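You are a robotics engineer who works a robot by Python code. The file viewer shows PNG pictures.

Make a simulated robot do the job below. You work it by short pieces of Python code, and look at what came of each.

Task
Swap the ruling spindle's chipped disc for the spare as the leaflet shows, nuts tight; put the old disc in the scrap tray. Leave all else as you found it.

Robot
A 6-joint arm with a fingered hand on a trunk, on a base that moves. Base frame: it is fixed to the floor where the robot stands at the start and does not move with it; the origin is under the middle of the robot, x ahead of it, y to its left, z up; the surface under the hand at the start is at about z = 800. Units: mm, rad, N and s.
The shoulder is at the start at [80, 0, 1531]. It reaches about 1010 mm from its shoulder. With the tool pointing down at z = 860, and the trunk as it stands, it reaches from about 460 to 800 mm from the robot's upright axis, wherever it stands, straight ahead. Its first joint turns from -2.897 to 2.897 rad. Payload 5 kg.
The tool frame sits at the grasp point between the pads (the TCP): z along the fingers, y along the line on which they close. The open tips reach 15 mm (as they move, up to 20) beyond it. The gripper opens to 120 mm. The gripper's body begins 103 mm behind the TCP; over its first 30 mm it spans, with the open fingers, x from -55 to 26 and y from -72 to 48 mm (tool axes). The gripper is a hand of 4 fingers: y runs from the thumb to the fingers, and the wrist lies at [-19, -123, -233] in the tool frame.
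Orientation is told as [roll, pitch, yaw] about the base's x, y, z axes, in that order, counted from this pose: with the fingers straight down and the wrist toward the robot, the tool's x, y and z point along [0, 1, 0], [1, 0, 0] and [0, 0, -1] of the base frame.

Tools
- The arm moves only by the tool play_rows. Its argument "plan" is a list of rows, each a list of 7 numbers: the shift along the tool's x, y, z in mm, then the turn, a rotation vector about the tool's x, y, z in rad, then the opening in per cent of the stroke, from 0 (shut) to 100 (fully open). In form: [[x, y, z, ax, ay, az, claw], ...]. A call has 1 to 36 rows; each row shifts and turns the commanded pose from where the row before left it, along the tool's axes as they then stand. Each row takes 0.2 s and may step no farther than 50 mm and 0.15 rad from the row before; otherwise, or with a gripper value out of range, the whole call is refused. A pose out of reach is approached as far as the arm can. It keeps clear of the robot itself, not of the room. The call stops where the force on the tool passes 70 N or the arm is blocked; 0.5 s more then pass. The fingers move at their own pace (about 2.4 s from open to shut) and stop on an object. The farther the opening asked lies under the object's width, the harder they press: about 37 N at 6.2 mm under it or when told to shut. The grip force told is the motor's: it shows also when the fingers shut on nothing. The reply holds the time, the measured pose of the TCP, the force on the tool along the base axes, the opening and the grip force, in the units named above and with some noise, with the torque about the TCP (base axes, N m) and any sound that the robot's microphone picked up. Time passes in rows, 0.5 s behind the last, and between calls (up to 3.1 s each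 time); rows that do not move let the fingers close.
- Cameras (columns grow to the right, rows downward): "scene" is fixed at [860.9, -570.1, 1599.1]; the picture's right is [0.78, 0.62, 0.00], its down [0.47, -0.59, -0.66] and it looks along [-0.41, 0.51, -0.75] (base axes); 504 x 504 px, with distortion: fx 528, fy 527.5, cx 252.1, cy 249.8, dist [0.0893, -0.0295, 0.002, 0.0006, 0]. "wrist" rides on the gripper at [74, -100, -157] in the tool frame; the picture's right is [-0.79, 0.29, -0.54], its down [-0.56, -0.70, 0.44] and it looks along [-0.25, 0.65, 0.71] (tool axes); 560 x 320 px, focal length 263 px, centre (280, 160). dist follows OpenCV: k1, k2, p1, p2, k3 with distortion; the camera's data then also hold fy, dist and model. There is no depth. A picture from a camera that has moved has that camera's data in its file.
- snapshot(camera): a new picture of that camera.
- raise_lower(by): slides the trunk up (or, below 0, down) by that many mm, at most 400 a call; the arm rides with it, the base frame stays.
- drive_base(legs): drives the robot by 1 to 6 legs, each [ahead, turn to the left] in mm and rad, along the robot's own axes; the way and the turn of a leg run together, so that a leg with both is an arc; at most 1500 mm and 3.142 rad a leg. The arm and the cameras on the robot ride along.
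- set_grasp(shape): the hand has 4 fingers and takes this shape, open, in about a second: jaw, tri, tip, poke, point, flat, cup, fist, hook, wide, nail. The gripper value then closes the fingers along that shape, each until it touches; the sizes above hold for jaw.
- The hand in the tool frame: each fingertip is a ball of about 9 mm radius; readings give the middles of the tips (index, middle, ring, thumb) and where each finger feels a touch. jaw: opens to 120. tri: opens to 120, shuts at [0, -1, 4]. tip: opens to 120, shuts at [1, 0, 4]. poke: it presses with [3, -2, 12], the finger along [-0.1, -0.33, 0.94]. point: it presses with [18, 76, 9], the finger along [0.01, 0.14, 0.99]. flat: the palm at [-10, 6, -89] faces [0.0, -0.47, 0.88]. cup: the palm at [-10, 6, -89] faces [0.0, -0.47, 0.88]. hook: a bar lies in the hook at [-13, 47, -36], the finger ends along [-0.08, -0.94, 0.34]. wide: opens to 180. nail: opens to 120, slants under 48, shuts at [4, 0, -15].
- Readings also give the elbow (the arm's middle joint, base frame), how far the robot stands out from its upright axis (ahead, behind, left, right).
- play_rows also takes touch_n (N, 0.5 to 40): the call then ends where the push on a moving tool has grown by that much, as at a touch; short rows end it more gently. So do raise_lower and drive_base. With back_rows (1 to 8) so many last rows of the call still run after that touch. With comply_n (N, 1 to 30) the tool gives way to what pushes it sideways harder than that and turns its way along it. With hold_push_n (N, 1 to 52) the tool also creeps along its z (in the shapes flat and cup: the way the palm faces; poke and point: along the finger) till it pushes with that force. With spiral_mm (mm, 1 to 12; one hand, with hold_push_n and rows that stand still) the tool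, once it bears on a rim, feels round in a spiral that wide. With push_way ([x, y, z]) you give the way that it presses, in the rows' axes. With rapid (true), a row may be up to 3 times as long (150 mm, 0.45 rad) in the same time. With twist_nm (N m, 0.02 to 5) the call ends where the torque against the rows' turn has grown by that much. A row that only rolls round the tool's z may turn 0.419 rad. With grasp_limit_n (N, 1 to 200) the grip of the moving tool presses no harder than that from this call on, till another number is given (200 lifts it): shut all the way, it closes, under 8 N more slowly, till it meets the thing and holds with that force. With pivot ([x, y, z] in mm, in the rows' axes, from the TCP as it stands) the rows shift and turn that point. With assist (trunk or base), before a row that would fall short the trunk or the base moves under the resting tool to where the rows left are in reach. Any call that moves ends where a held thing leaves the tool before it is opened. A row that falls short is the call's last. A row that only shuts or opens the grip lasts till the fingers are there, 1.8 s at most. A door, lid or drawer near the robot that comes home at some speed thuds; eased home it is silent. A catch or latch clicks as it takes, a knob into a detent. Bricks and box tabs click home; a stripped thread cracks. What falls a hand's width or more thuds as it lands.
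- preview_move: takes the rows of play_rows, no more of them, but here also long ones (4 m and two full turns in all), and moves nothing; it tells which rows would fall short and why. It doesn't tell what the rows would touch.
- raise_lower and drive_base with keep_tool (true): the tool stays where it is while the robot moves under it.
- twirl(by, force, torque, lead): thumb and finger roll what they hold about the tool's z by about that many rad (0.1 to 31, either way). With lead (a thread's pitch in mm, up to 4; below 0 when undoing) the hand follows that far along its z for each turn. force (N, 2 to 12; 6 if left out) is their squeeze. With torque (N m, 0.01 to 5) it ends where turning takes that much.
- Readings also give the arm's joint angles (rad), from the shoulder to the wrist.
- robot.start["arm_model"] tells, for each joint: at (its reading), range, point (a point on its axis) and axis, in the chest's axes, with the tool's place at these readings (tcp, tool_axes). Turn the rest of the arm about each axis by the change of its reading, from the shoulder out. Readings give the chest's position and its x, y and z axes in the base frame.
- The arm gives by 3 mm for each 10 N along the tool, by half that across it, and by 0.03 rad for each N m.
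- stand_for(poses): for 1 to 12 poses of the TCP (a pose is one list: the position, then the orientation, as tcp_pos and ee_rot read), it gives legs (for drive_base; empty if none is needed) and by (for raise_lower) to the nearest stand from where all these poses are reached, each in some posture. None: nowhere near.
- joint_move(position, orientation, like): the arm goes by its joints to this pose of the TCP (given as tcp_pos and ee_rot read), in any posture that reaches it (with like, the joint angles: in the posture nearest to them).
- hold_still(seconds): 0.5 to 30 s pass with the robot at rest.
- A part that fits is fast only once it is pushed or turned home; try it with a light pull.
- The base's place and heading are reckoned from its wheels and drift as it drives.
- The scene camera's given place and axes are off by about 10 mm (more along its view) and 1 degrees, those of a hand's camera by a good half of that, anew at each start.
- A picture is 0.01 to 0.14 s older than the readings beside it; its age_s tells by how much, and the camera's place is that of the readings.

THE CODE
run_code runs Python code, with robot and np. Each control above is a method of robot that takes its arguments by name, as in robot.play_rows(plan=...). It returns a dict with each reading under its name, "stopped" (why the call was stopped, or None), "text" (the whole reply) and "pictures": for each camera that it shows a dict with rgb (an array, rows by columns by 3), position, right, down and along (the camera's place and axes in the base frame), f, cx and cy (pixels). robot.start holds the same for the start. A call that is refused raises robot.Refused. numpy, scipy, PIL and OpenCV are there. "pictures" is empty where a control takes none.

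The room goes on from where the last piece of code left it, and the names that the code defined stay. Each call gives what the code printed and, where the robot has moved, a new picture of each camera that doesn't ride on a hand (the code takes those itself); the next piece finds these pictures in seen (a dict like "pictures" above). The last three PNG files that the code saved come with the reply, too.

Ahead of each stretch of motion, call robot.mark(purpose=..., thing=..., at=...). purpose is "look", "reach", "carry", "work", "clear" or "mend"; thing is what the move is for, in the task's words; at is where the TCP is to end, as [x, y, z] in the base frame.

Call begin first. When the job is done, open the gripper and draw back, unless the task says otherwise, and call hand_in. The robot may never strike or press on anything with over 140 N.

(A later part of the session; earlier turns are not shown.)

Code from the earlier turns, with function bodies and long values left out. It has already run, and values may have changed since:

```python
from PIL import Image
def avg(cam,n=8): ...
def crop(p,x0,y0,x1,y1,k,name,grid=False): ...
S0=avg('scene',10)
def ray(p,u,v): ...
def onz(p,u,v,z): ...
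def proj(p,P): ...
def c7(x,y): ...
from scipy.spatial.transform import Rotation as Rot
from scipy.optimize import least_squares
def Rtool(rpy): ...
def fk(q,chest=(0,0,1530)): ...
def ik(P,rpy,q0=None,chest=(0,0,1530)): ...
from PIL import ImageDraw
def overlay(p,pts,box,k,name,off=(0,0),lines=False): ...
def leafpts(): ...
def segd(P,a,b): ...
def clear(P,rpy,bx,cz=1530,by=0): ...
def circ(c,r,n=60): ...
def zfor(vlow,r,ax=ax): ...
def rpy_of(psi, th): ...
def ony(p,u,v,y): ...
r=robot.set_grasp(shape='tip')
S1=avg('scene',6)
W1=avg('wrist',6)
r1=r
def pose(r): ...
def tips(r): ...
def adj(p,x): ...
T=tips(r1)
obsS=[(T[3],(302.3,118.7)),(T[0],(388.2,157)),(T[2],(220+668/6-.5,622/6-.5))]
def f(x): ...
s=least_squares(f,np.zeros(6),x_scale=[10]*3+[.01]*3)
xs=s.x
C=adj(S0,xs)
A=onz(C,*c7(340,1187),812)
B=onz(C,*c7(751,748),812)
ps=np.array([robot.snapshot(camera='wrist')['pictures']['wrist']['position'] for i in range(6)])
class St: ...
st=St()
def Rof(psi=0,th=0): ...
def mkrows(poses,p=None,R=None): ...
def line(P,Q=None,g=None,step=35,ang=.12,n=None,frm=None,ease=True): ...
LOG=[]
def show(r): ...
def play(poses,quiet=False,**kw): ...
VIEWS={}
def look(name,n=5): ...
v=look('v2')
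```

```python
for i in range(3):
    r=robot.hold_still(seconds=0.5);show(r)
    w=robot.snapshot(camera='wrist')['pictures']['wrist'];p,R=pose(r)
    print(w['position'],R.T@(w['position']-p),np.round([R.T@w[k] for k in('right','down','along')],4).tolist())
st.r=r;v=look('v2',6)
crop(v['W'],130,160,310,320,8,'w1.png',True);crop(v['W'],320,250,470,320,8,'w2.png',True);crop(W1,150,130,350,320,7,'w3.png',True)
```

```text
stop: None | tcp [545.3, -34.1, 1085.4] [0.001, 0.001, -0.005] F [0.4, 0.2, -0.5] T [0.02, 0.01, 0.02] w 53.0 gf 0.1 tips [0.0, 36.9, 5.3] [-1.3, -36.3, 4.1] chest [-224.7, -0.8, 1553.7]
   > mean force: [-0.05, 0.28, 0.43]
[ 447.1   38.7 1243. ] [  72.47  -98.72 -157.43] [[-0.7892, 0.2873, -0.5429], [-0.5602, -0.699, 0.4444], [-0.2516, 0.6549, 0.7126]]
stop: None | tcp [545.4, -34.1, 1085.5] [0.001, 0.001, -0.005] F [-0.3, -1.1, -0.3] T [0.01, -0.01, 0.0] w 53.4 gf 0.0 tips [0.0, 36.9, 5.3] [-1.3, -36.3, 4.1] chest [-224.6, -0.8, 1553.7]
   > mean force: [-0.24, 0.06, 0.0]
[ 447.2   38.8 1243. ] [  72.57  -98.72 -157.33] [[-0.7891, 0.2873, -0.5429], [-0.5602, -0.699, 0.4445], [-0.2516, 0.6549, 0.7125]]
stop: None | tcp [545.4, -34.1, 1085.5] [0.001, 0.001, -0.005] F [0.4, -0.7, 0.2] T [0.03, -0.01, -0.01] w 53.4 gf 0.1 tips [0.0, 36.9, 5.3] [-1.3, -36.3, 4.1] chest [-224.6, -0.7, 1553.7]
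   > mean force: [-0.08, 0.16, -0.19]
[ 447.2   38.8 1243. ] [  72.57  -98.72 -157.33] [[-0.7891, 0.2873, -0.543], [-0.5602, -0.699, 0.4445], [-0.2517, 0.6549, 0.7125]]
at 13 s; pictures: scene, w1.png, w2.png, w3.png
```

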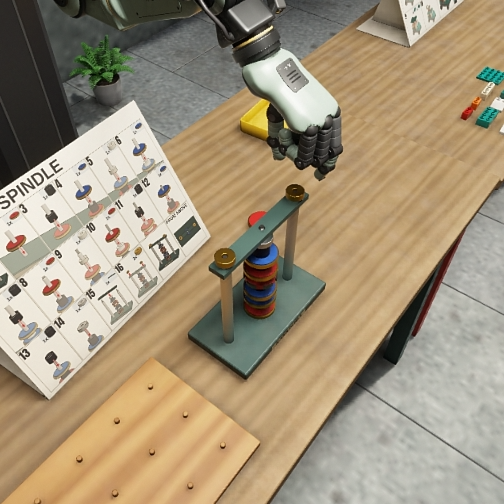

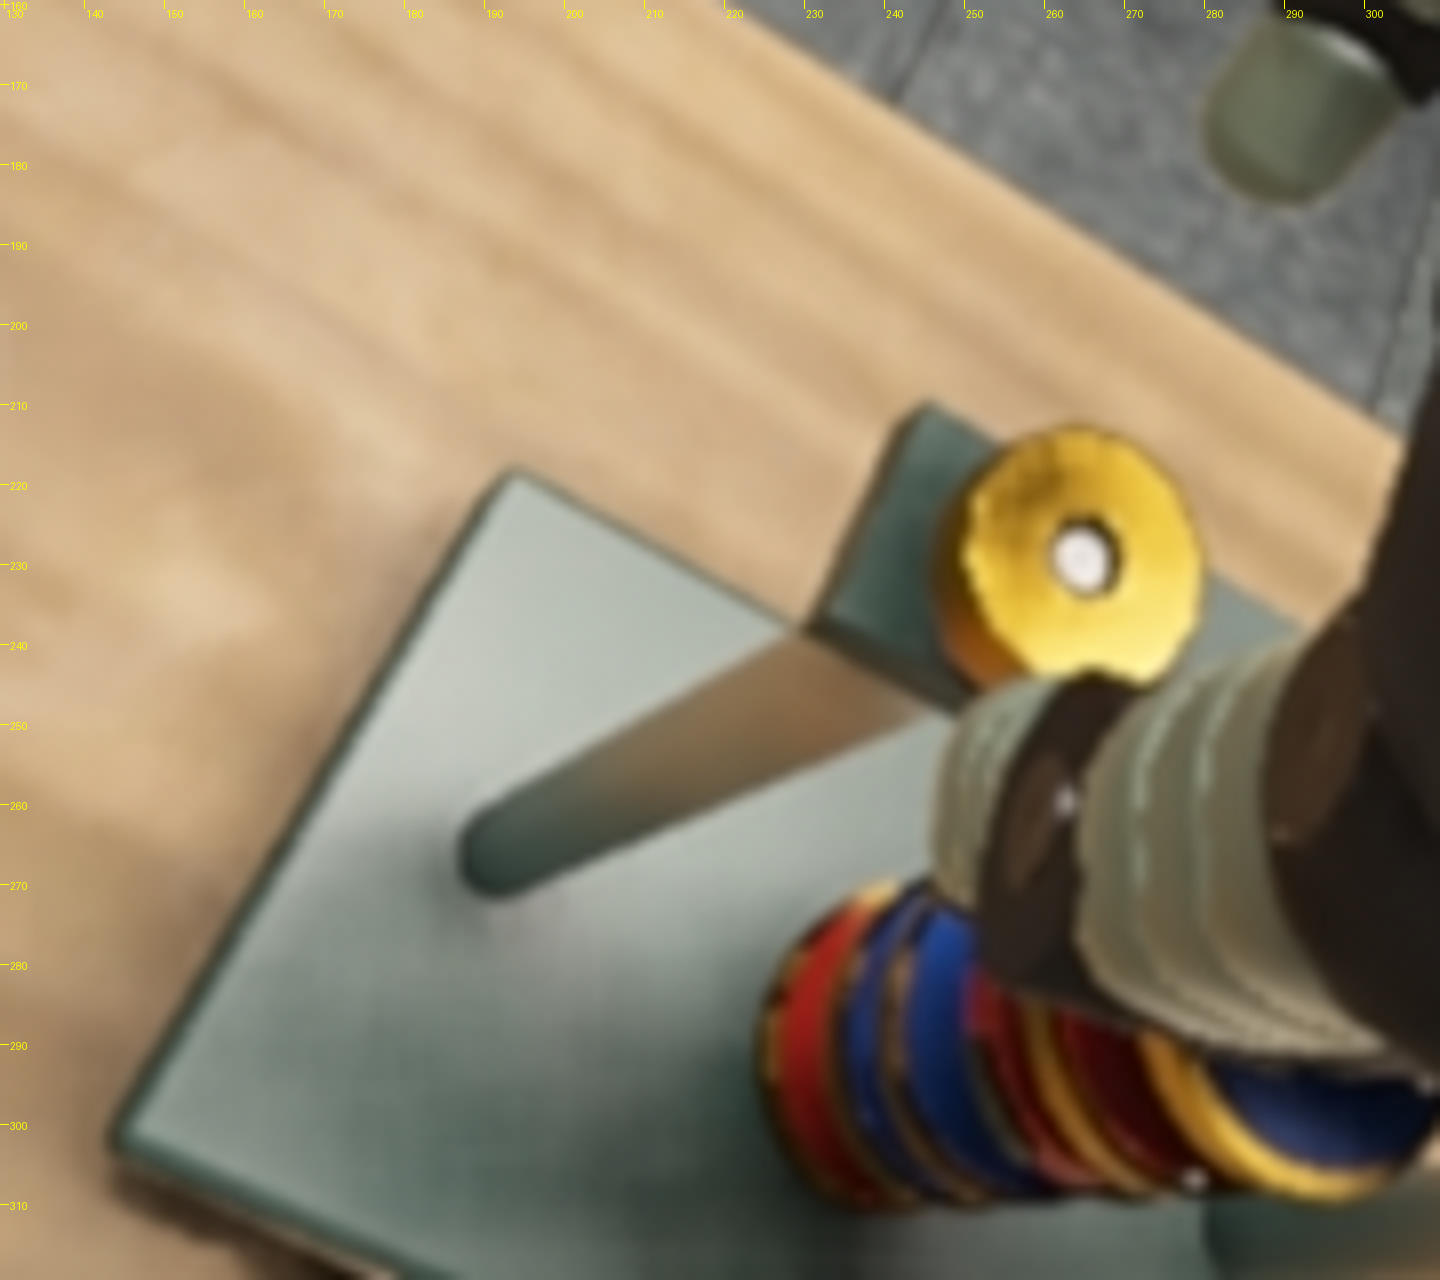

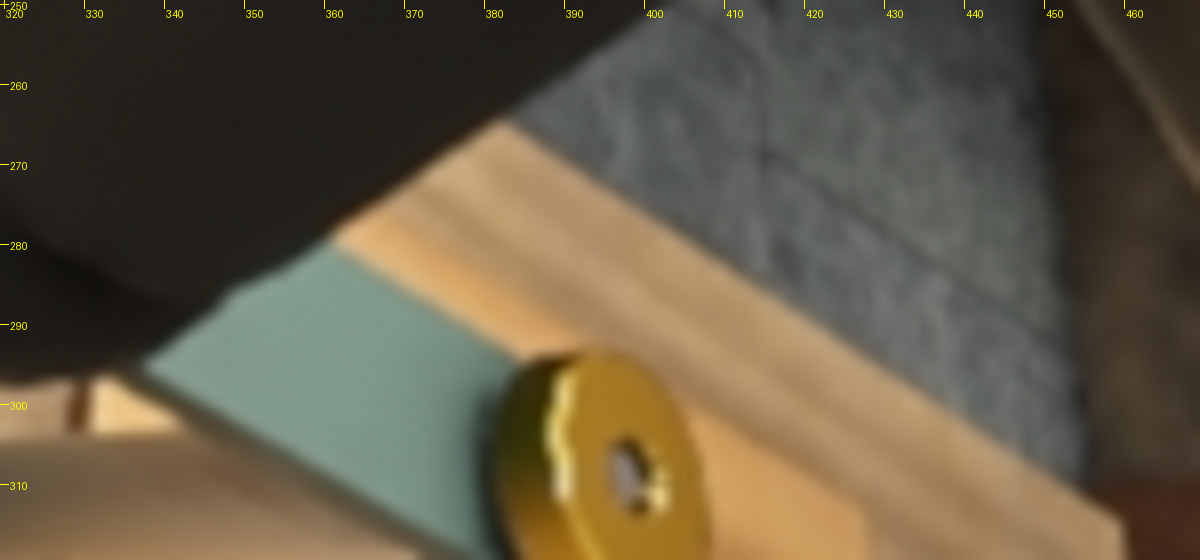

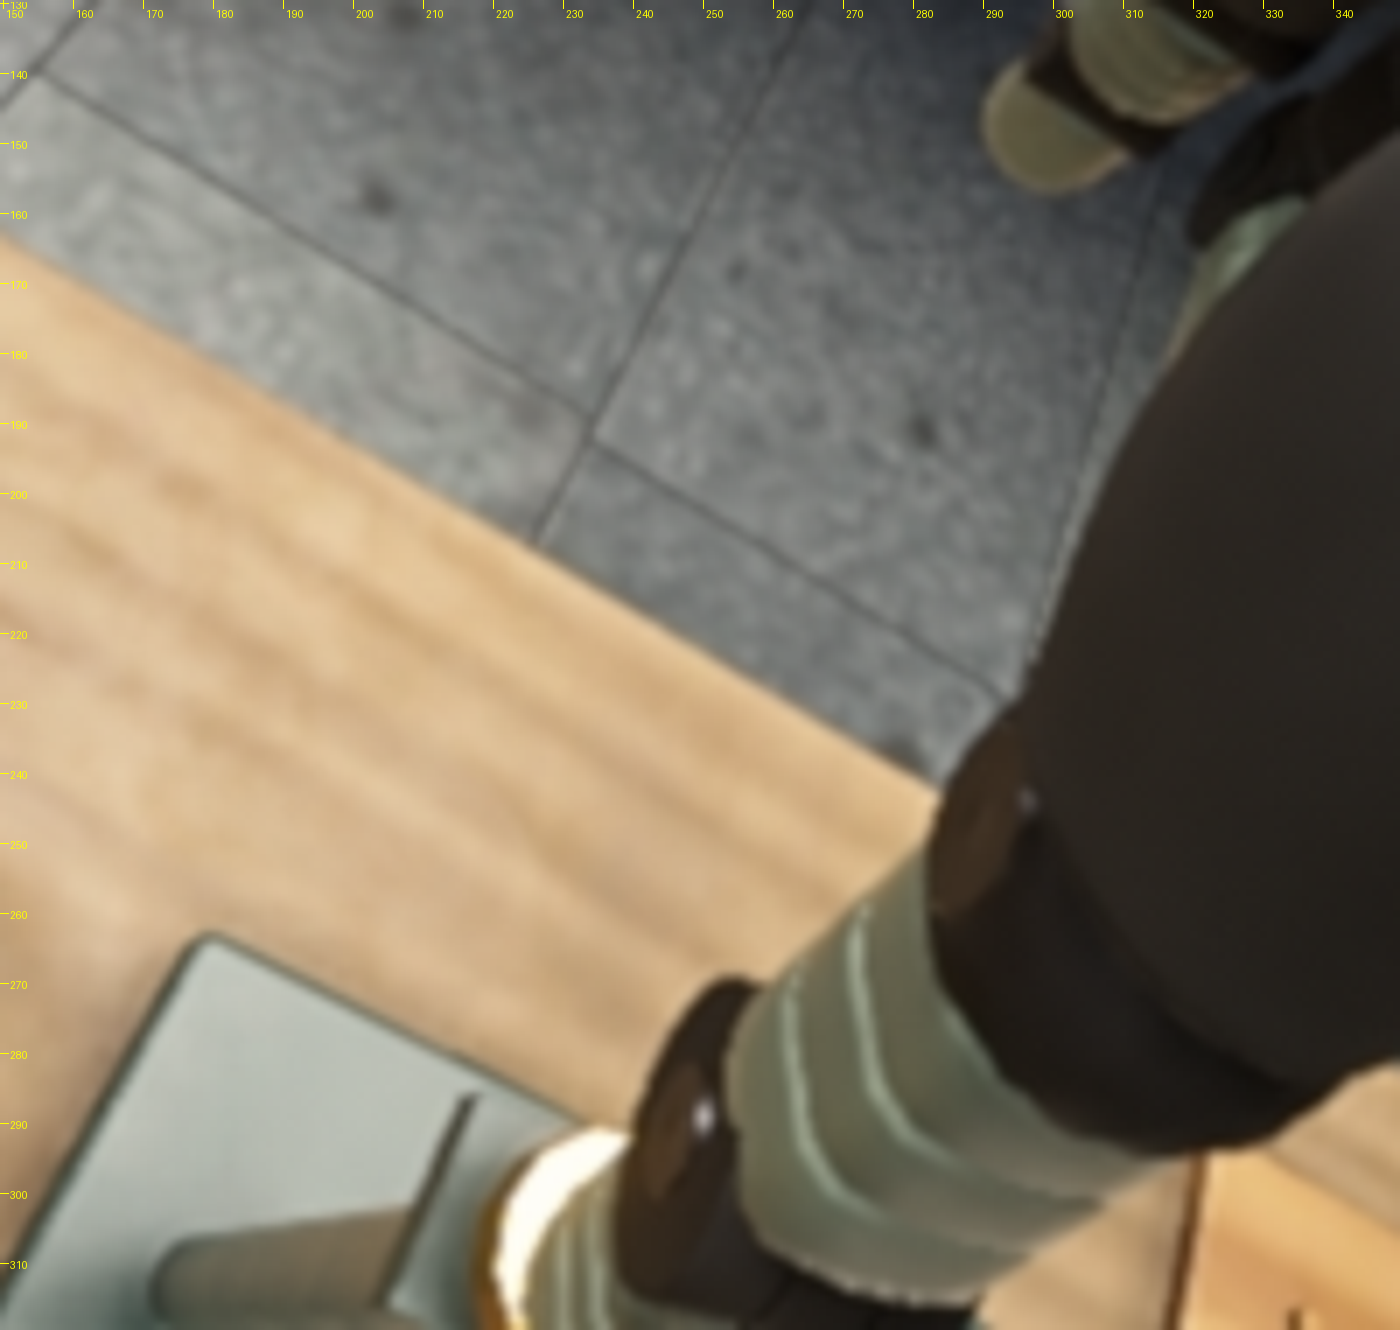

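```python
def cc(x0,y0,k): return lambda x,y:(x0+x/k-.5,y0+y/k-.5)
a8=cc(130,160,8);b8=cc(320,250,8);a7=cc(150,130,7)
Wax=np.array([[-0.7891,0.2873,-0.543],[-0.5602,-0.699,0.4445],[-0.2517,0.6549,0.7125]]) # rows right,down,along in tool axes
def camR(w):
    M=np.array([w['right'],w['down'],w['along']]).T@np.linalg.inv(Wax.T);u,_,vt=np.linalg.svd(M);return u@vt
def adjW(w,x):
    R=camR(w);return adj(w,np.r_[R@x[:3],R@x[3:6]])
names=['P1','P2','P3','P4','fA','fB','nA','nB','b1','b2','b3','b4','sp']
def model(g):
    cx,cy,ps,zt,hw,hl,d,zn,zb,bw,bl=g
    Rz=Rot.from_euler('z',ps).as_matrix();o=np.array([cx,cy,0])
    L=dict(P1=(hw,hl,zt),P2=(-hw,hl,zt),P3=(hw,-hl,zt),P4=(-hw,-hl,zt),fA=(0,-d,zt),fB=(0,d,zt),nA=(0,-d,zn),nB=(0,d,zn),b1=(bw,bl,zb),b2=(-bw,bl,zb),b3=(bw,-bl,zb),b4=(-bw,-bl,zb),sp=(0,0,zb))
    return {k:o+Rz@np.array(v) for k,v in L.items()}
OS=[('P1',c7(1021,795),1),('P3',c7(458,1435),1),('P4',c7(58,1145),1),('fA',c7(340,1187),.7),('fB',c7(751,748),.7),('nA',c7(314,603),.4),('nB',c7(806,145),.4),('b1',c7(903,172),1),('b4',c7(203,680),1),('b3',c7(305,742),1),('sp',c7(573,403),.4)]
OW=[('v2','P1',a8(515,468),1),('v2','P2',a8(118,1135),1),('v2','fB',a8(500,853),.7),('v2','nB',a8(1086,558),.4),('v2','b1',a8(930,402),1),('v2','b2',a8(825,612),1),('v2','nA',b8(632,476),.5),
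    ('v1','P1',a7(212,935),1),('v1','fB',a7(190,1283),1),('v1','b1',a7(478,1095),1),('v1','b2',a7(385,1305),1)]
OWT=[('v2',0,a8(1288,122),1),('v1',0,a7(1052,122),1.5)]
OST=[('v1',3,(302.3,118.7),1),('v1',0,(388.2,157),1),('v1',2,(220+668/6-.5,622/6-.5),1.5)]
def bundle(verbose=True):
    def f(x):
        c=adj(S0,x[:6]);M=model(x[12:]);res=[]
        for n,uv,s in OS: res+=list((proj(c,M[n])-uv)/s)
        for vn,n,uv,s in OW: res+=list((proj(adjW(VIEWS[vn]['W'],x[6:12]),M[n])-uv)/s)
        for vn,i,uv,s in OWT: res+=list((proj(adjW(VIEWS[vn]['W'],x[6:12]),tips(VIEWS[vn]['r'])[i])-uv)/s)
        for vn,i,uv,s in OST: res+=list((proj(c,tips(VIEWS[vn]['r'])[i])-uv)/s)
        return np.r_[res,x[:3]/12,x[3:6]/.015,x[6:9]/5,x[9:12]/.008]
    x0=np.r_[np.zeros(12),544,-120,0,812,64,120,87,1030,1018,14,107]
    s=least_squares(f,x0,x_scale=[10]*3+[.01]*3+[5]*3+[.01]*3+[1,1,.01]+[1]*8)
    cov=np.linalg.inv(s.jac.T@s.jac);sd=np.sqrt(np.diag(cov))
    if verbose:
        print('scene',s.x[:3],s.x[3:6]*57.3,'wrist',s.x[6:9],s.x[9:12]*57.3);print('geom',s.x[12:],s.x[14]*57.3);print('sd',sd[12:]);print(s.fun.round(1))
    return s.x
X=bundle();M=model(X[12:]);print(M)
crop(VIEWS['v2']['S'],250,120,350,210,10,'hand.png',True)
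```

```text
scene [  4.75   4.34 -15.19] [ 0.61 -0.09 -0.67] wrist [-4.83  1.98  6.81] [0.49 0.26 0.14]
geom [ 549.95 -130.37    0.    828.04   61.81  116.85   84.2  1039.82 1026.4    13.41  103.54] 0.10294359379666056
sd [1.04 1.17 0.01 3.24 0.71 1.08 0.72 1.12 1.32 0.4  0.93]
[-0.2 -1.   0.4 -0.2 -0.6 -0.2  0.3  0.2  0.1  0.4 -0.1 -0.2  0.4 -0.1 -0.1 -0.5 -0.5 -0.8  0.  -0.3  0.   0.9 -0.1  0.5  0.7  0.9  0.5  0.3 -0.1
  0.2 -0.2  0.1  1.2  0.2 -0.1  0.2 -1.1 -0.2 -0.6 -0.2 -0.3 -1.1 -0.2 -0.7  0.2  0.3 -0.5 -0.6 -0.6 -0.6  0.4 -0.3  0.   2.1  0.4  0.4 -1.3  0.7
 -0.1 -0.8 -1.   0.4  1.4  1.1  0.6  0.3]
{'P1': array([611.55, -13.4 , 828.04]), 'P2': array([487.93, -13.62, 828.04]), 'P3': array([ 611.97, -247.11,  828.04]), 'P4': array([ 488.35, -247.33,  828.04]), 'fA': array([ 550.1 , -214.57,  828.04]), 'fB': array([549.8 , -46.16, 828.04]), 'nA': array([ 550.1 , -214.57, 1039.82]), 'nB': array([ 549.8 ,  -46.16, 1039.82]), 'b1': array([ 563.18,  -26.81, 1026.4 ]), 'b2': array([ 536.35,  -26.85, 1026.4 ]), 'b3': array([ 563.55, -233.88, 1026.4 ]), 'b4': array([ 536.72, -233.93, 1026.4 ]), 'sp': array([ 549.95, -130.37, 1026.4 ])}
at 13 s; pictures: hand.png
```

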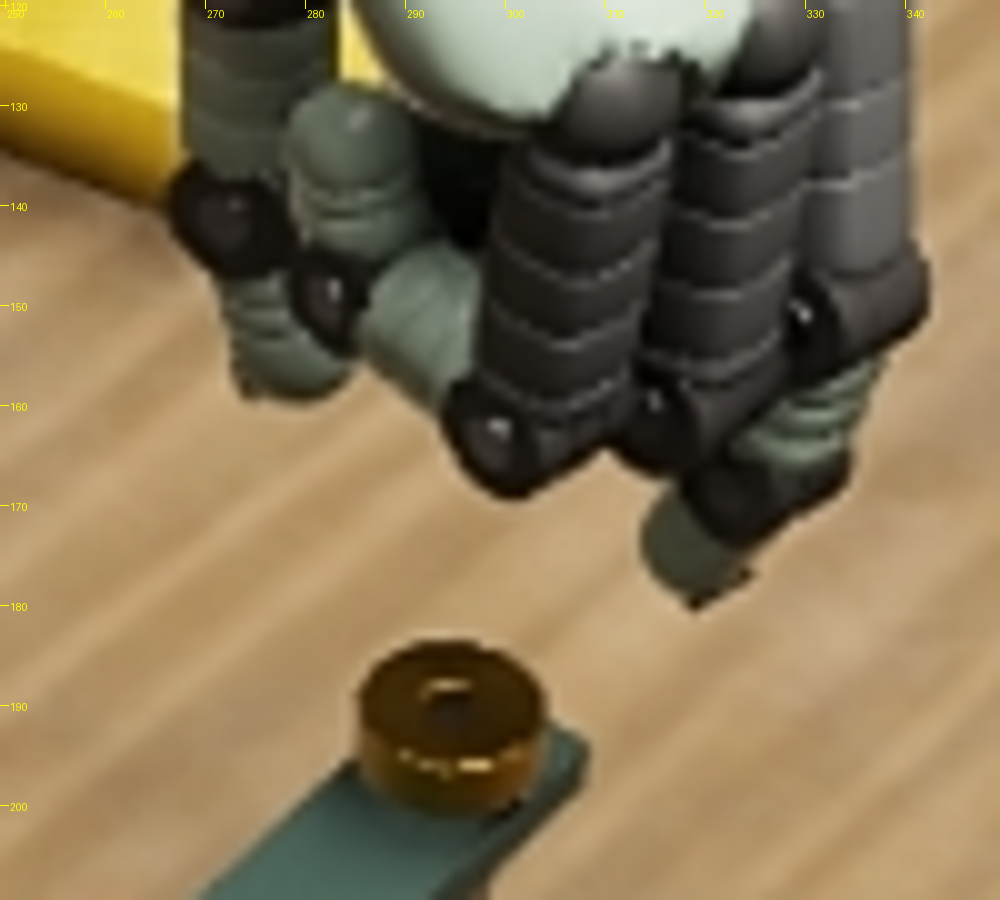

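```python
c10=cc(250,120,10)
OST+=[('v2',3,c10(295,338),.7),('v2',0,c10(702,542),.7),('v2',2,c10(352,148),1)]
X=bundle();M=model(X[12:])
st.p,st.R=pose(st.r)
robot.mark(purpose='reach',thing='brass nut of the bridge',at=[550,-46,1058])
play(line([M['nB'][0],M['nB'][1]+.5,1060],Rof(),45,step=12))
v=look('v3')
crop(v['S'],250,140,350,230,10,'hand.png',True);crop(v['W'],140,150,320,320,8,'w1.png',True);crop(v['W'],320,220,470,320,8,'w2.png',True)
```

```text
scene [  5.35   4.06 -12.21] [ 0.48 -0.23 -0.58] wrist [-5.12  2.    6.78] [0.52 0.3  0.11]
geom [ 550.22 -130.95    0.    825.77   62.06  117.21   84.39 1039.15 1025.65   13.46  103.79] 0.1277722964233413
sd [0.84 0.93 0.01 2.79 0.69 1.01 0.64 0.88 1.08 0.4  0.84]
[-0.2 -1.   0.3 -0.2 -0.5 -0.3  0.2  0.1  0.   0.4 -0.1 -0.1  0.5 -0.2 -0.1 -0.5 -0.4 -0.8  0.  -0.2  0.1  0.9 -0.2  0.6  0.6  1.   0.4  0.4 -0.
  0.3 -0.2  0.1  1.1  0.2 -0.1  0.2 -1.1 -0.3 -0.5 -0.3 -0.2 -1.2 -0.1 -0.9  0.2  0.2 -0.5 -0.7 -0.4 -1.   0.2 -0.5  0.   2.1 -0.1  0.9  0.1  0.4
 -0.4 -1.1  0.4  0.3 -1.   0.6 -0.3 -0.7 -1.   0.4  1.4  1.1  0.6  0.2]
stop: None | tcp [550.9, -45.8, 1060.3] [0.002, 0.0, 0.004] F [0.3, -0.5, 0.7] T [0.0, -0.03, 0.01] w 53.4 gf 0.1 tips [0.0, 36.9, 5.3] [-1.3, -36.3, 4.1] chest [-224.4, -0.8, 1553.7]
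   > joints allow a turn about the tool's z of: [1.745, -1.222]
   meas-cmd [0.86 0.25 0.3 ] [2. 0. 4.]
at 14 s; pictures: scene, hand.png, w1.png, w2.png
```

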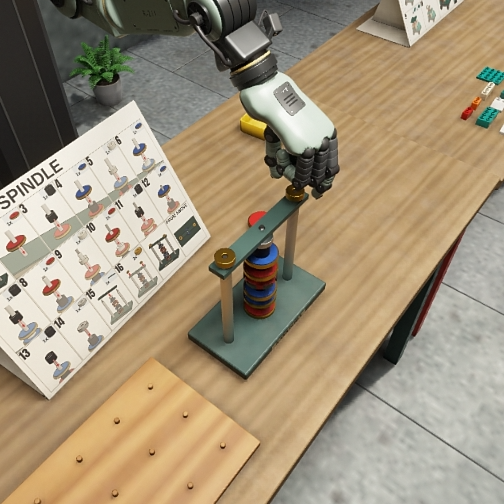

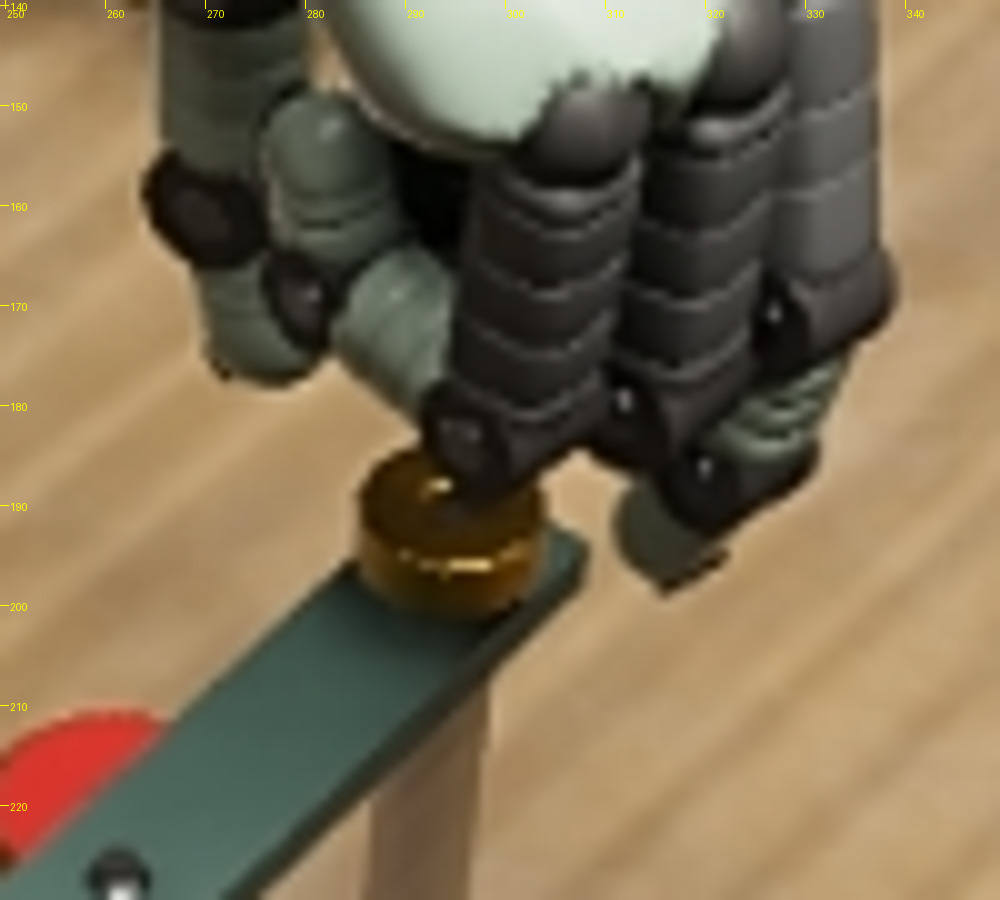

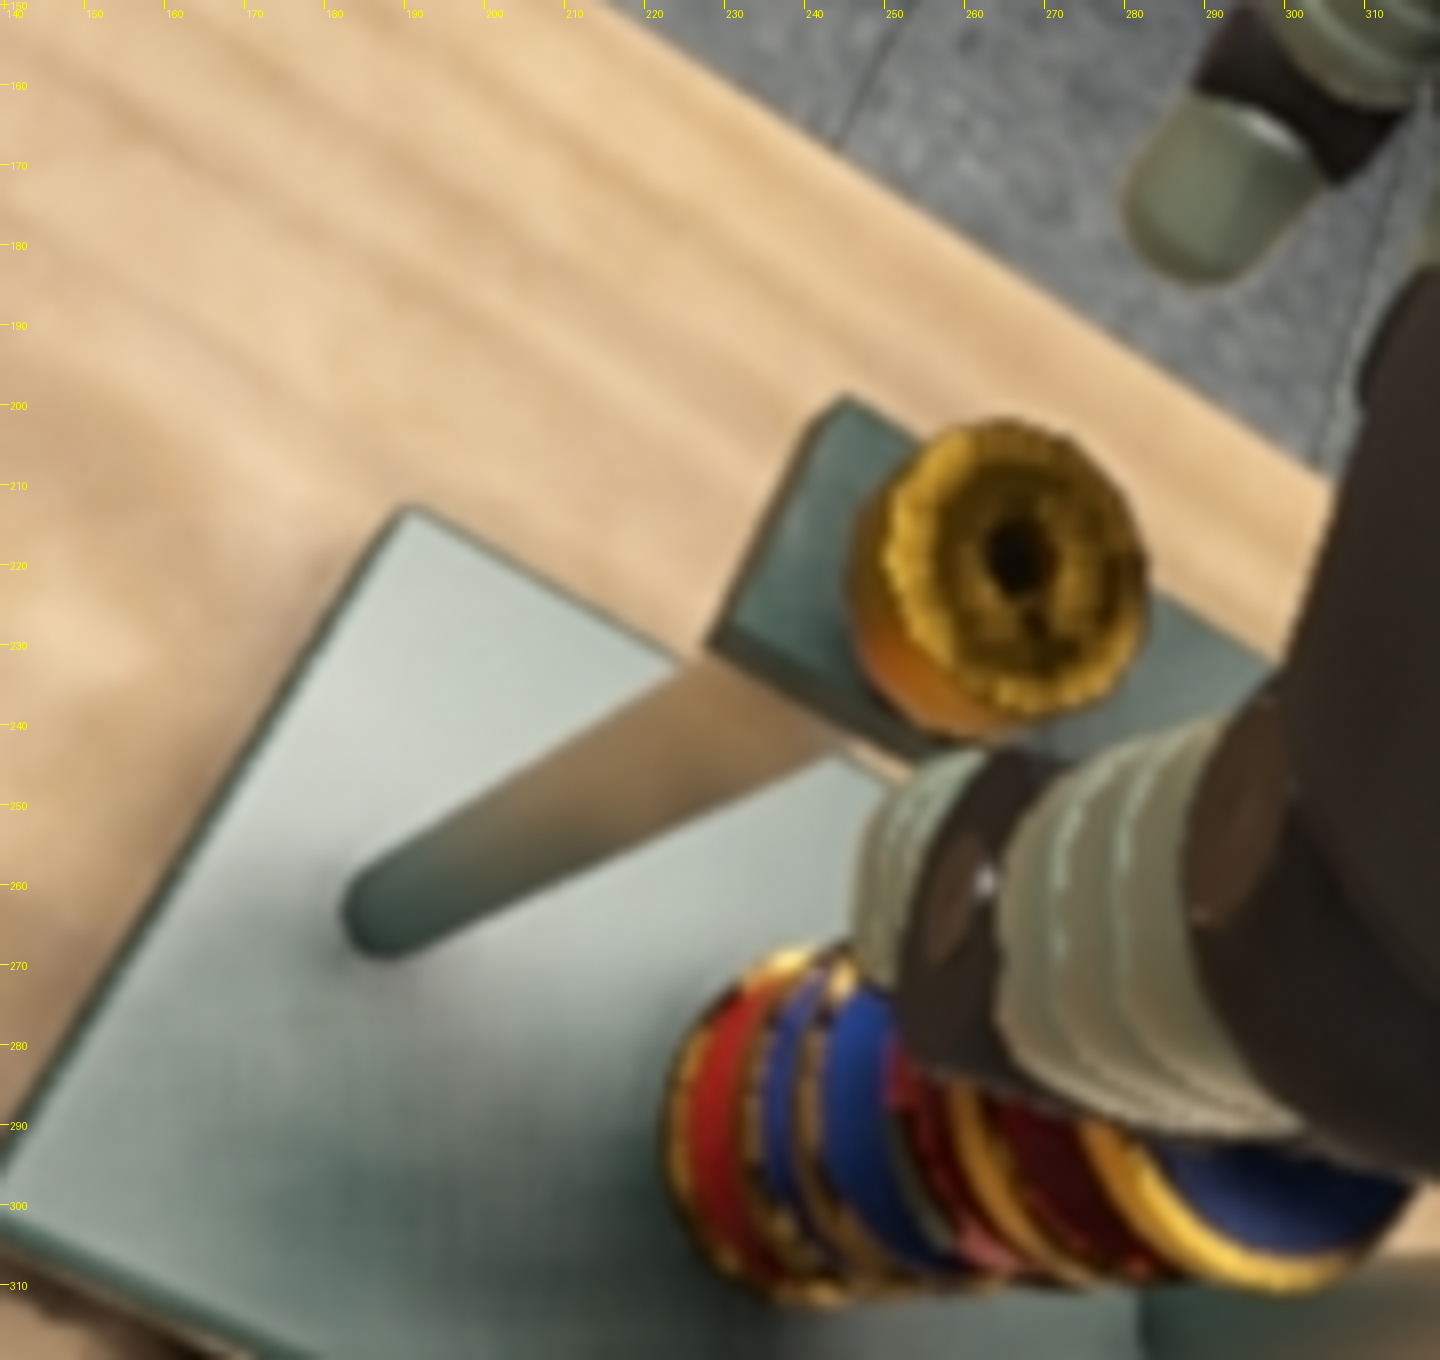

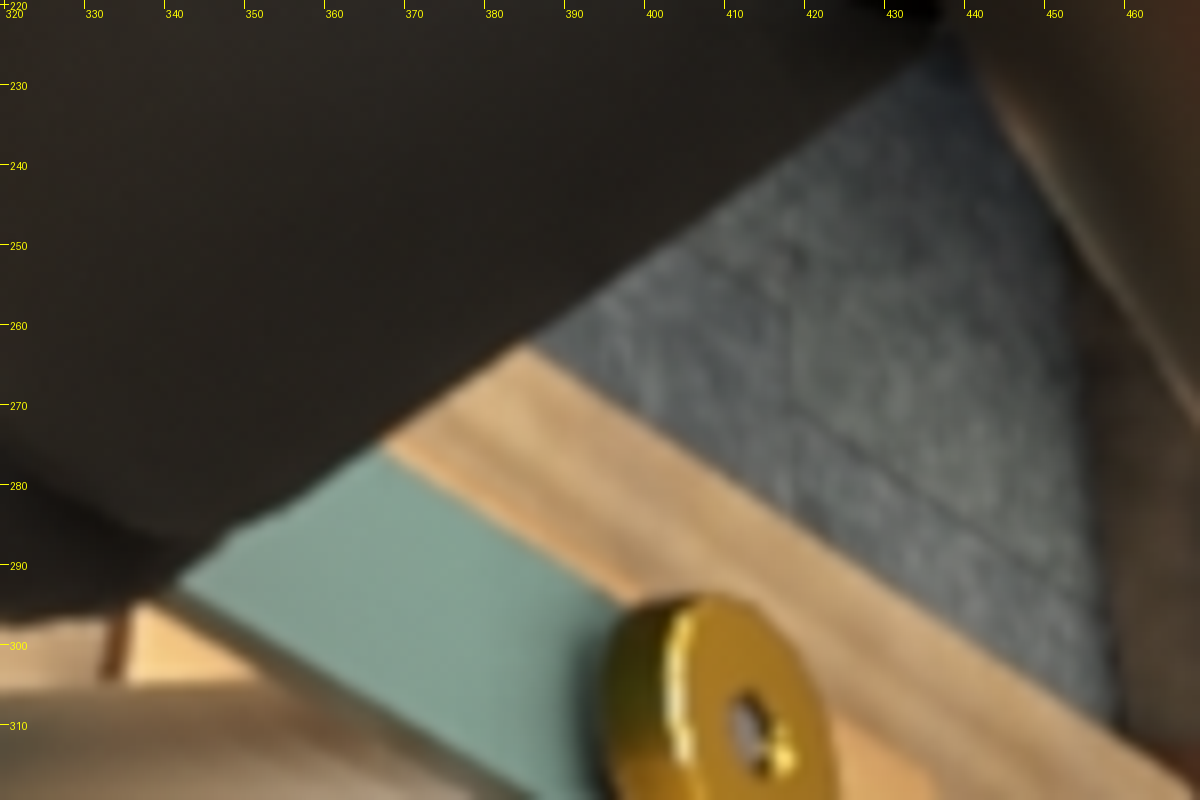

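```python
a8=cc(140,150,8);b8=cc(320,220,8);c10=cc(250,140,10)
OW+=[('v3','P1',a8(412,505),1),('v3','fB',a8(388,912),.7),('v3','nB',a8(1018,566),.4),('v3','b1',a8(848,397),1),('v3','b2',a8(725,622),1),('v3','nA',b8(755,735),.5)]
OST+=[('v3',3,c10(268,325),.7),('v3',0,c10(675,530),.7),('v3',2,c10(325,152),1)]
X=bundle();M=model(X[12:]);print(M['nB'],M['nA'])
def draw(p,curves,box,k,name):
    x0,y0,x1,y1=box
    im=Image.fromarray(p['rgb']).crop(box).resize((int((x1-x0)*k),int((y1-y0)*k)),Image.BICUBIC);d=ImageDraw.Draw(im)
    for c in curves:
        uv=np.atleast_2d(proj(p,c))
        for u,v in uv:
            x,y=(u-x0+.5)*k,(v-y0+.5)*k;d.ellipse([x-1.5,y-1.5,x+1.5,y+1.5],fill=(0,255,255))
    im.save(name)
def CW(vn): return adjW(VIEWS[vn]['W'],X[6:12])
def CS(vn=None): return adj(S0 if vn is None else VIEWS[vn]['S'],X[:6])
nB=M['nB'];nA=M['nA']
cur=[circ(nB,14),circ(nB-[0,0,12],14),circ(nB,4),circ(nA,14),circ(nA-[0,0,12],14)]
draw(CW('v3'),cur,(220,160,320,270),10,'w1.png');draw(CS(),cur,(200,175,320,290),10,'s1.png')
for vn in ('v1','v2','v3'):
    w=VIEWS[vn]['W'];p,R=pose(VIEWS[vn]['r']);print(camR(w).T@(w['position']-p),Rot.from_matrix(camR(w)@R.T).as_rotvec()*1000)
```

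```text
scene [ 3.52  3.69 -9.41] [ 0.32 -0.34 -0.73] wrist [-4.85  3.05  6.48] [0.71 0.37 0.31]
geom [ 549.69 -130.92   -0.    823.65   62.28  117.32   84.46 1038.76 1025.15   13.51  103.96] -0.09293756630869797
sd [0.73 0.8  0.01 2.38 0.65 0.92 0.59 0.75 0.93 0.34 0.75]
[-0.3 -0.8  0.3 -0.2 -0.4 -0.4  0.3  0.1 -0.   0.5 -0.1 -0.1  0.4 -0.3 -0.  -0.5 -0.5 -0.8 -0.  -0.2  0.   0.9 -0.2  0.7  0.6  1.   0.3  0.5 -0.6
  1.4 -0.5  0.4  0.7  0.7  0.1  1.2 -0.8 -0.5 -0.3 -0.6 -0.2 -1.1 -0.1 -0.7 -0.5  0.   0.3 -0.5  0.5 -1.  -0.6 -0.7  1.2 -0.1 -0.2 -0.8  0.2  0.3
 -0.5 -0.7 -0.4 -0.9  0.2 -0.5  0.1  2.2 -0.1  0.9  0.2  0.3 -0.2 -0.9  0.3  0.4 -0.1 -0.2 -0.2 -0.6  0.3  0.3 -0.8  0.4 -0.4 -0.8 -1.   0.6  1.3
  1.5  0.8  0.7]
[ 549.83  -46.47 1038.76] [ 549.56 -215.38 1038.76]
[  71.68  -99.77 -157.61] [-0.55  1.62  0.05]
[  72.57  -98.72 -157.33] [ 0.   -0.01  0.01]
[  72.35  -99.06 -156.54] [-1.42  2.19 -1.44]
at 14 s; pictures: w1.png, s1.png
```

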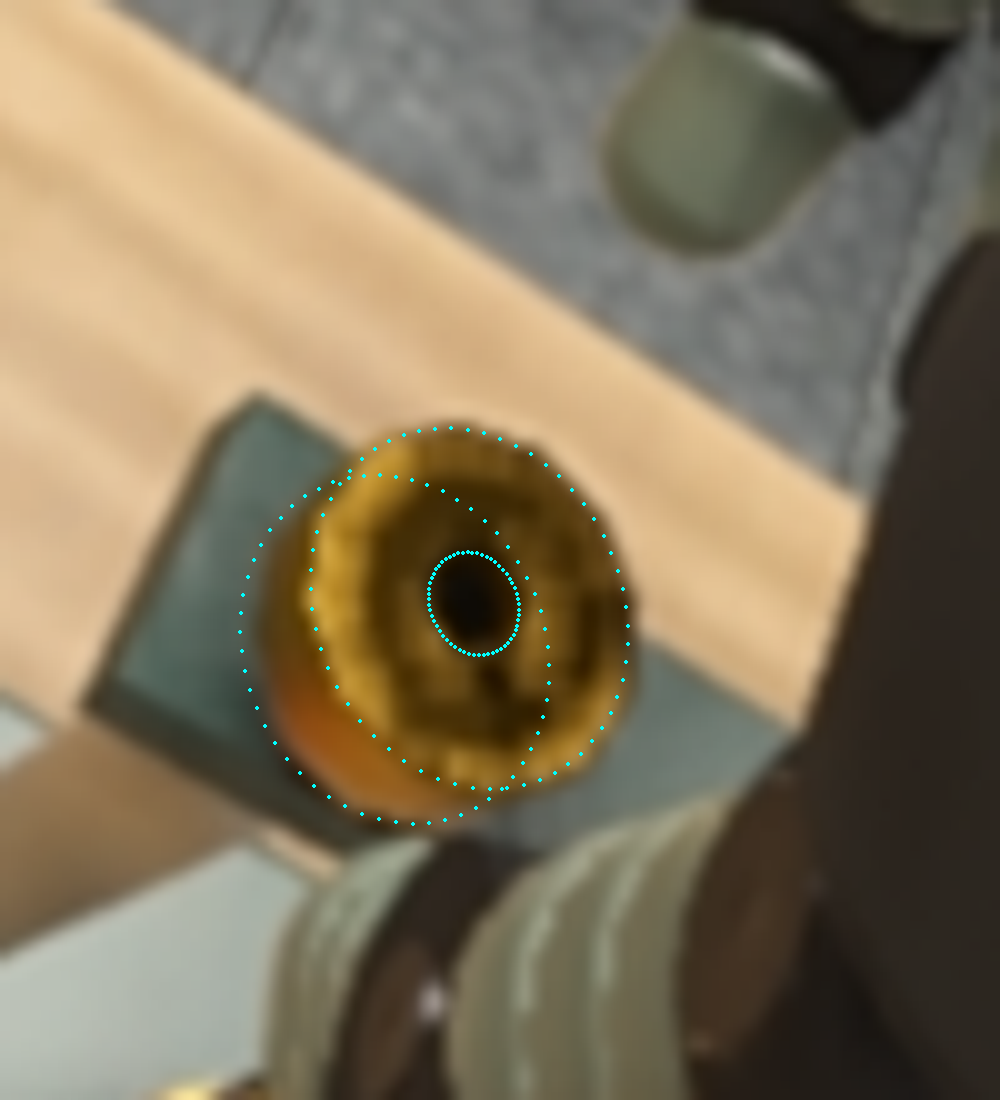

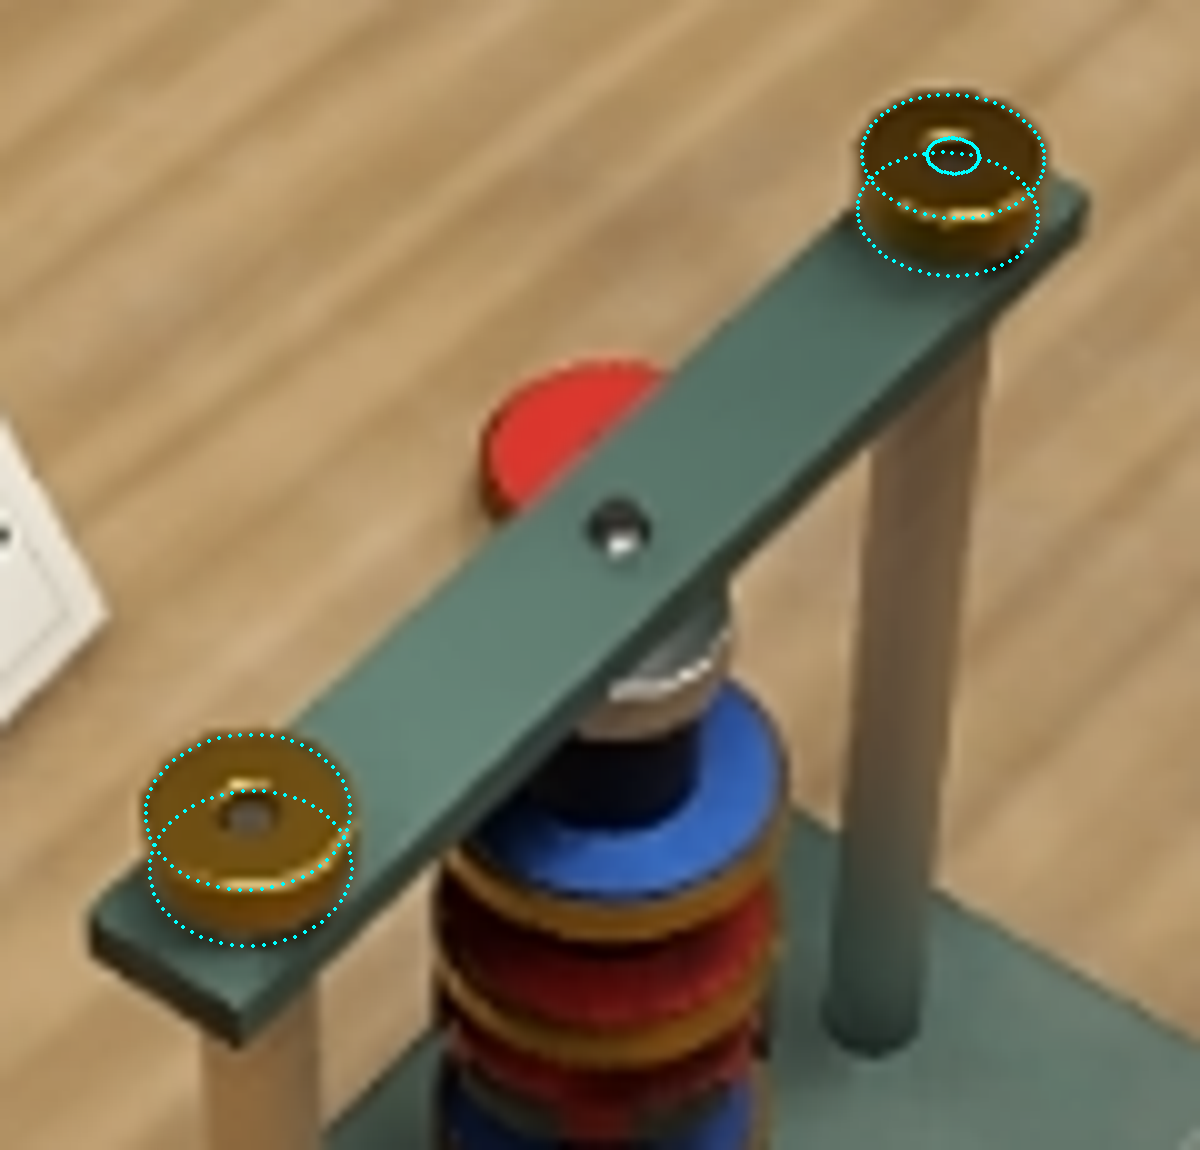

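```python
st.p=pose(st.r)[0];st.R=Rof(0.005)
play(line([549.6,-45.9,1038.3],Rof(),36,step=8))
r=play(line(st.p,None,0,n=1),grasp_limit_n=8)
r=robot.hold_still(seconds=0.6);show(r);st.r=r
v=look('v4')
crop(v['S'],250,150,350,240,10,'hand.png',True);crop(v['W'],220,160,330,270,10,'w1.png',True)
```

```text
stop: None | tcp [549.5, -46.2, 1037.7] [0.001, 0.0, 0.004] F [0.2, -0.1, 0.3] T [0.01, -0.01, 0.01] w 44.1 gf 0.0 tips [0.5, 30.2, 4.4] [-0.4, -30.6, 2.6] chest [-224.6, -0.8, 1553.7]
   > joints allow a turn about the tool's z of: [1.571, -1.222]
   meas-cmd [-0.1 -0.3 -0.6] [1. 0. 4.]
stop: None | tcp [549.7, -46.4, 1038.1] [0.001, 0.0, 0.004] F [0.3, -0.5, -0.3] T [-0.02, -0.02, 0.01] w 25.4 gf 8.3 tips [1.1, 22.0, 4.7] [-0.1, -20.9, 3.3] chest [-224.5, -0.8, 1553.7]
   > mean force: [-0.03, 0.01, 0.13]
   > touch: [[1.8, 15.5, 5.2], -, -, [0.4, -13.8, 2.8]]
   > joints allow a turn about the tool's z of: [1.571, -1.222]
   meas-cmd [ 0.1 -0.5 -0.2] [1. 0. 4.]
stop: None | tcp [549.6, -46.3, 1038.2] [0.001, 0.0, 0.004] F [0.3, -0.5, 0.0] T [0.0, -0.01, -0.03] w 24.9 gf 8.3 tips [1.1, 22.0, 4.7] [-0.1, -20.9, 3.3] chest [-224.6, -0.8, 1553.7]
   > mean force: [-0.16, -0.44, 0.24]
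   > touch: [[0.7, 15.2, 5.0], -, -, [0.7, -12.8, 2.8]]
at 18 s; pictures: scene, hand.png, w1.png
```

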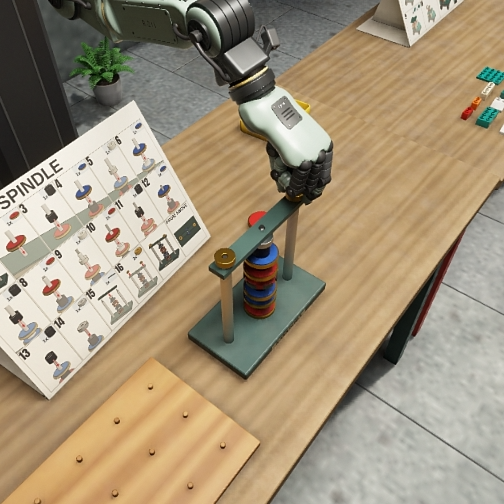

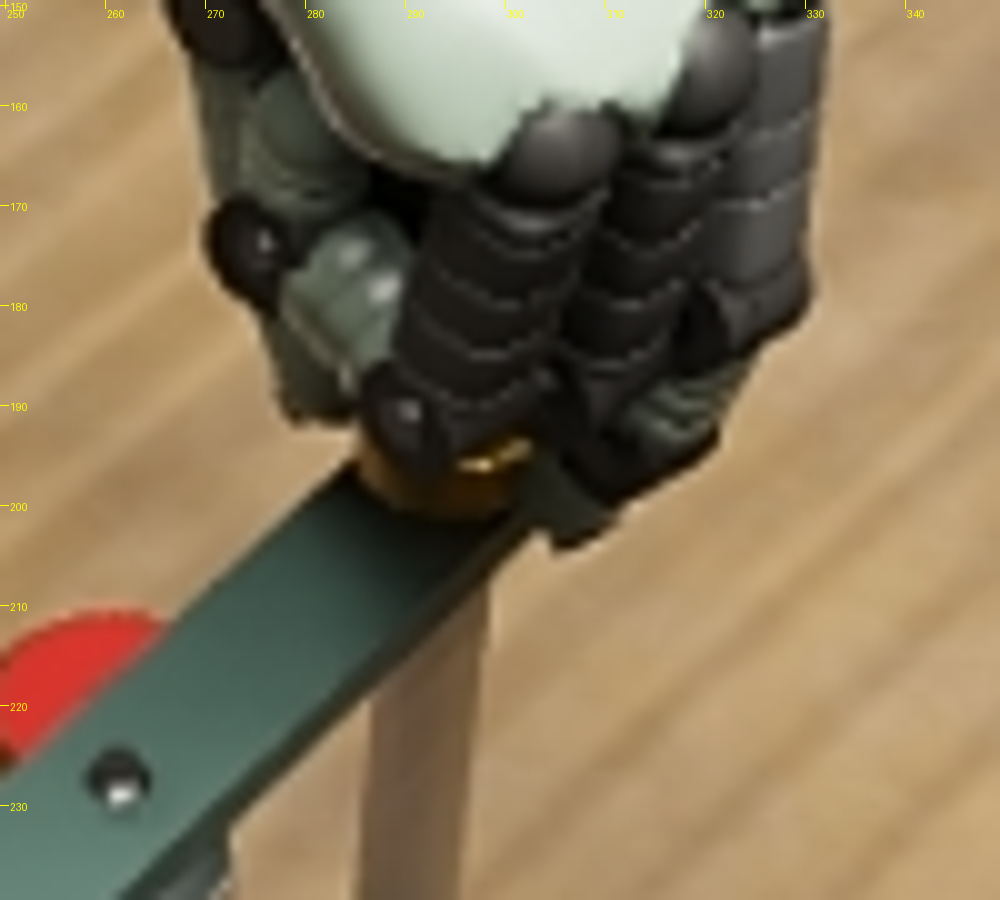

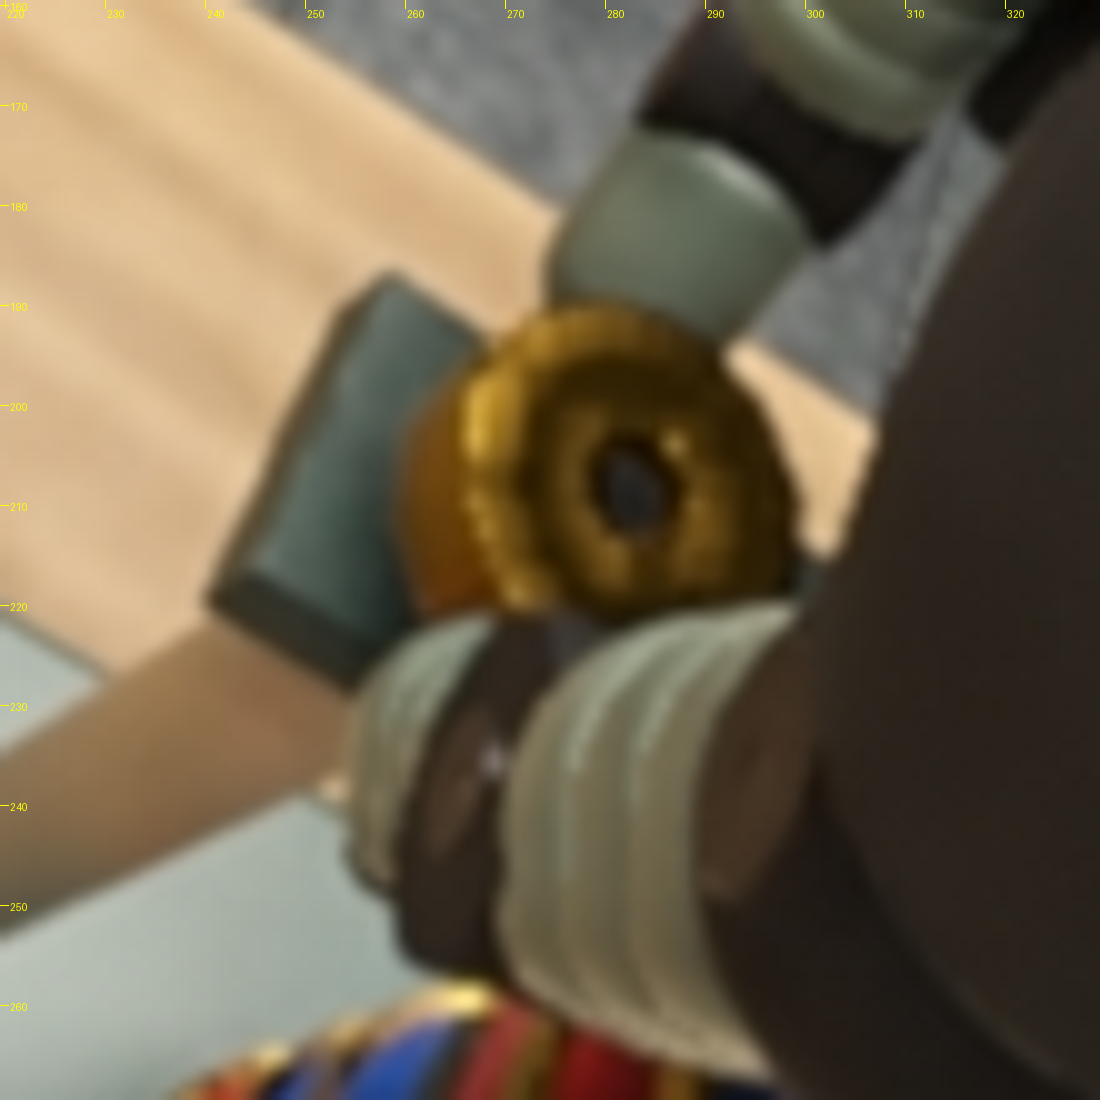

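```python
robot.mark(purpose='work',thing='brass nut of the bridge',at=[550,-46,1040])
r=robot.twirl(by=-6.28,force=10,lead=-1.5);show(r);st.r=r;print(r.keys())
v=look('v5')
crop(v['S'],250,150,350,240,10,'hand.png',True);crop(v['W'],220,160,330,270,10,'w1.png',True)
```

```text
stop: None | tcp [550.7, -46.8, 1040.3] [-0.02, 0.0, 0.739] F [-0.6, 0.0, -0.7] T [0.02, 0.01, -0.02] w 33.2 gf 0.0 tips [0.3, 26.6, 5.3] [-0.5, -27.3, 2.5] chest [-224.5, -0.8, 1553.7]
   > mean force: [-0.24, 0.23, -0.3]
   > fingers rolled: -6.004
   > strokes: 6
dict_keys(['stopped', 'text', 't', 'tcp_pos', 'ee_rot', 'contact_force', 'mean force', 'torque', 'gripper_width', 'gripper_force', 'shape', 'fingertips', 'joint angles', 'elbow', 'trunk travel left (down, up)', 'robot x, y, heading', 'stands out', 'chest position', 'chest axes', 'fingers rolled', 'strokes', 'pictures'])
at 80 s; pictures: scene, hand.png, w1.png
```

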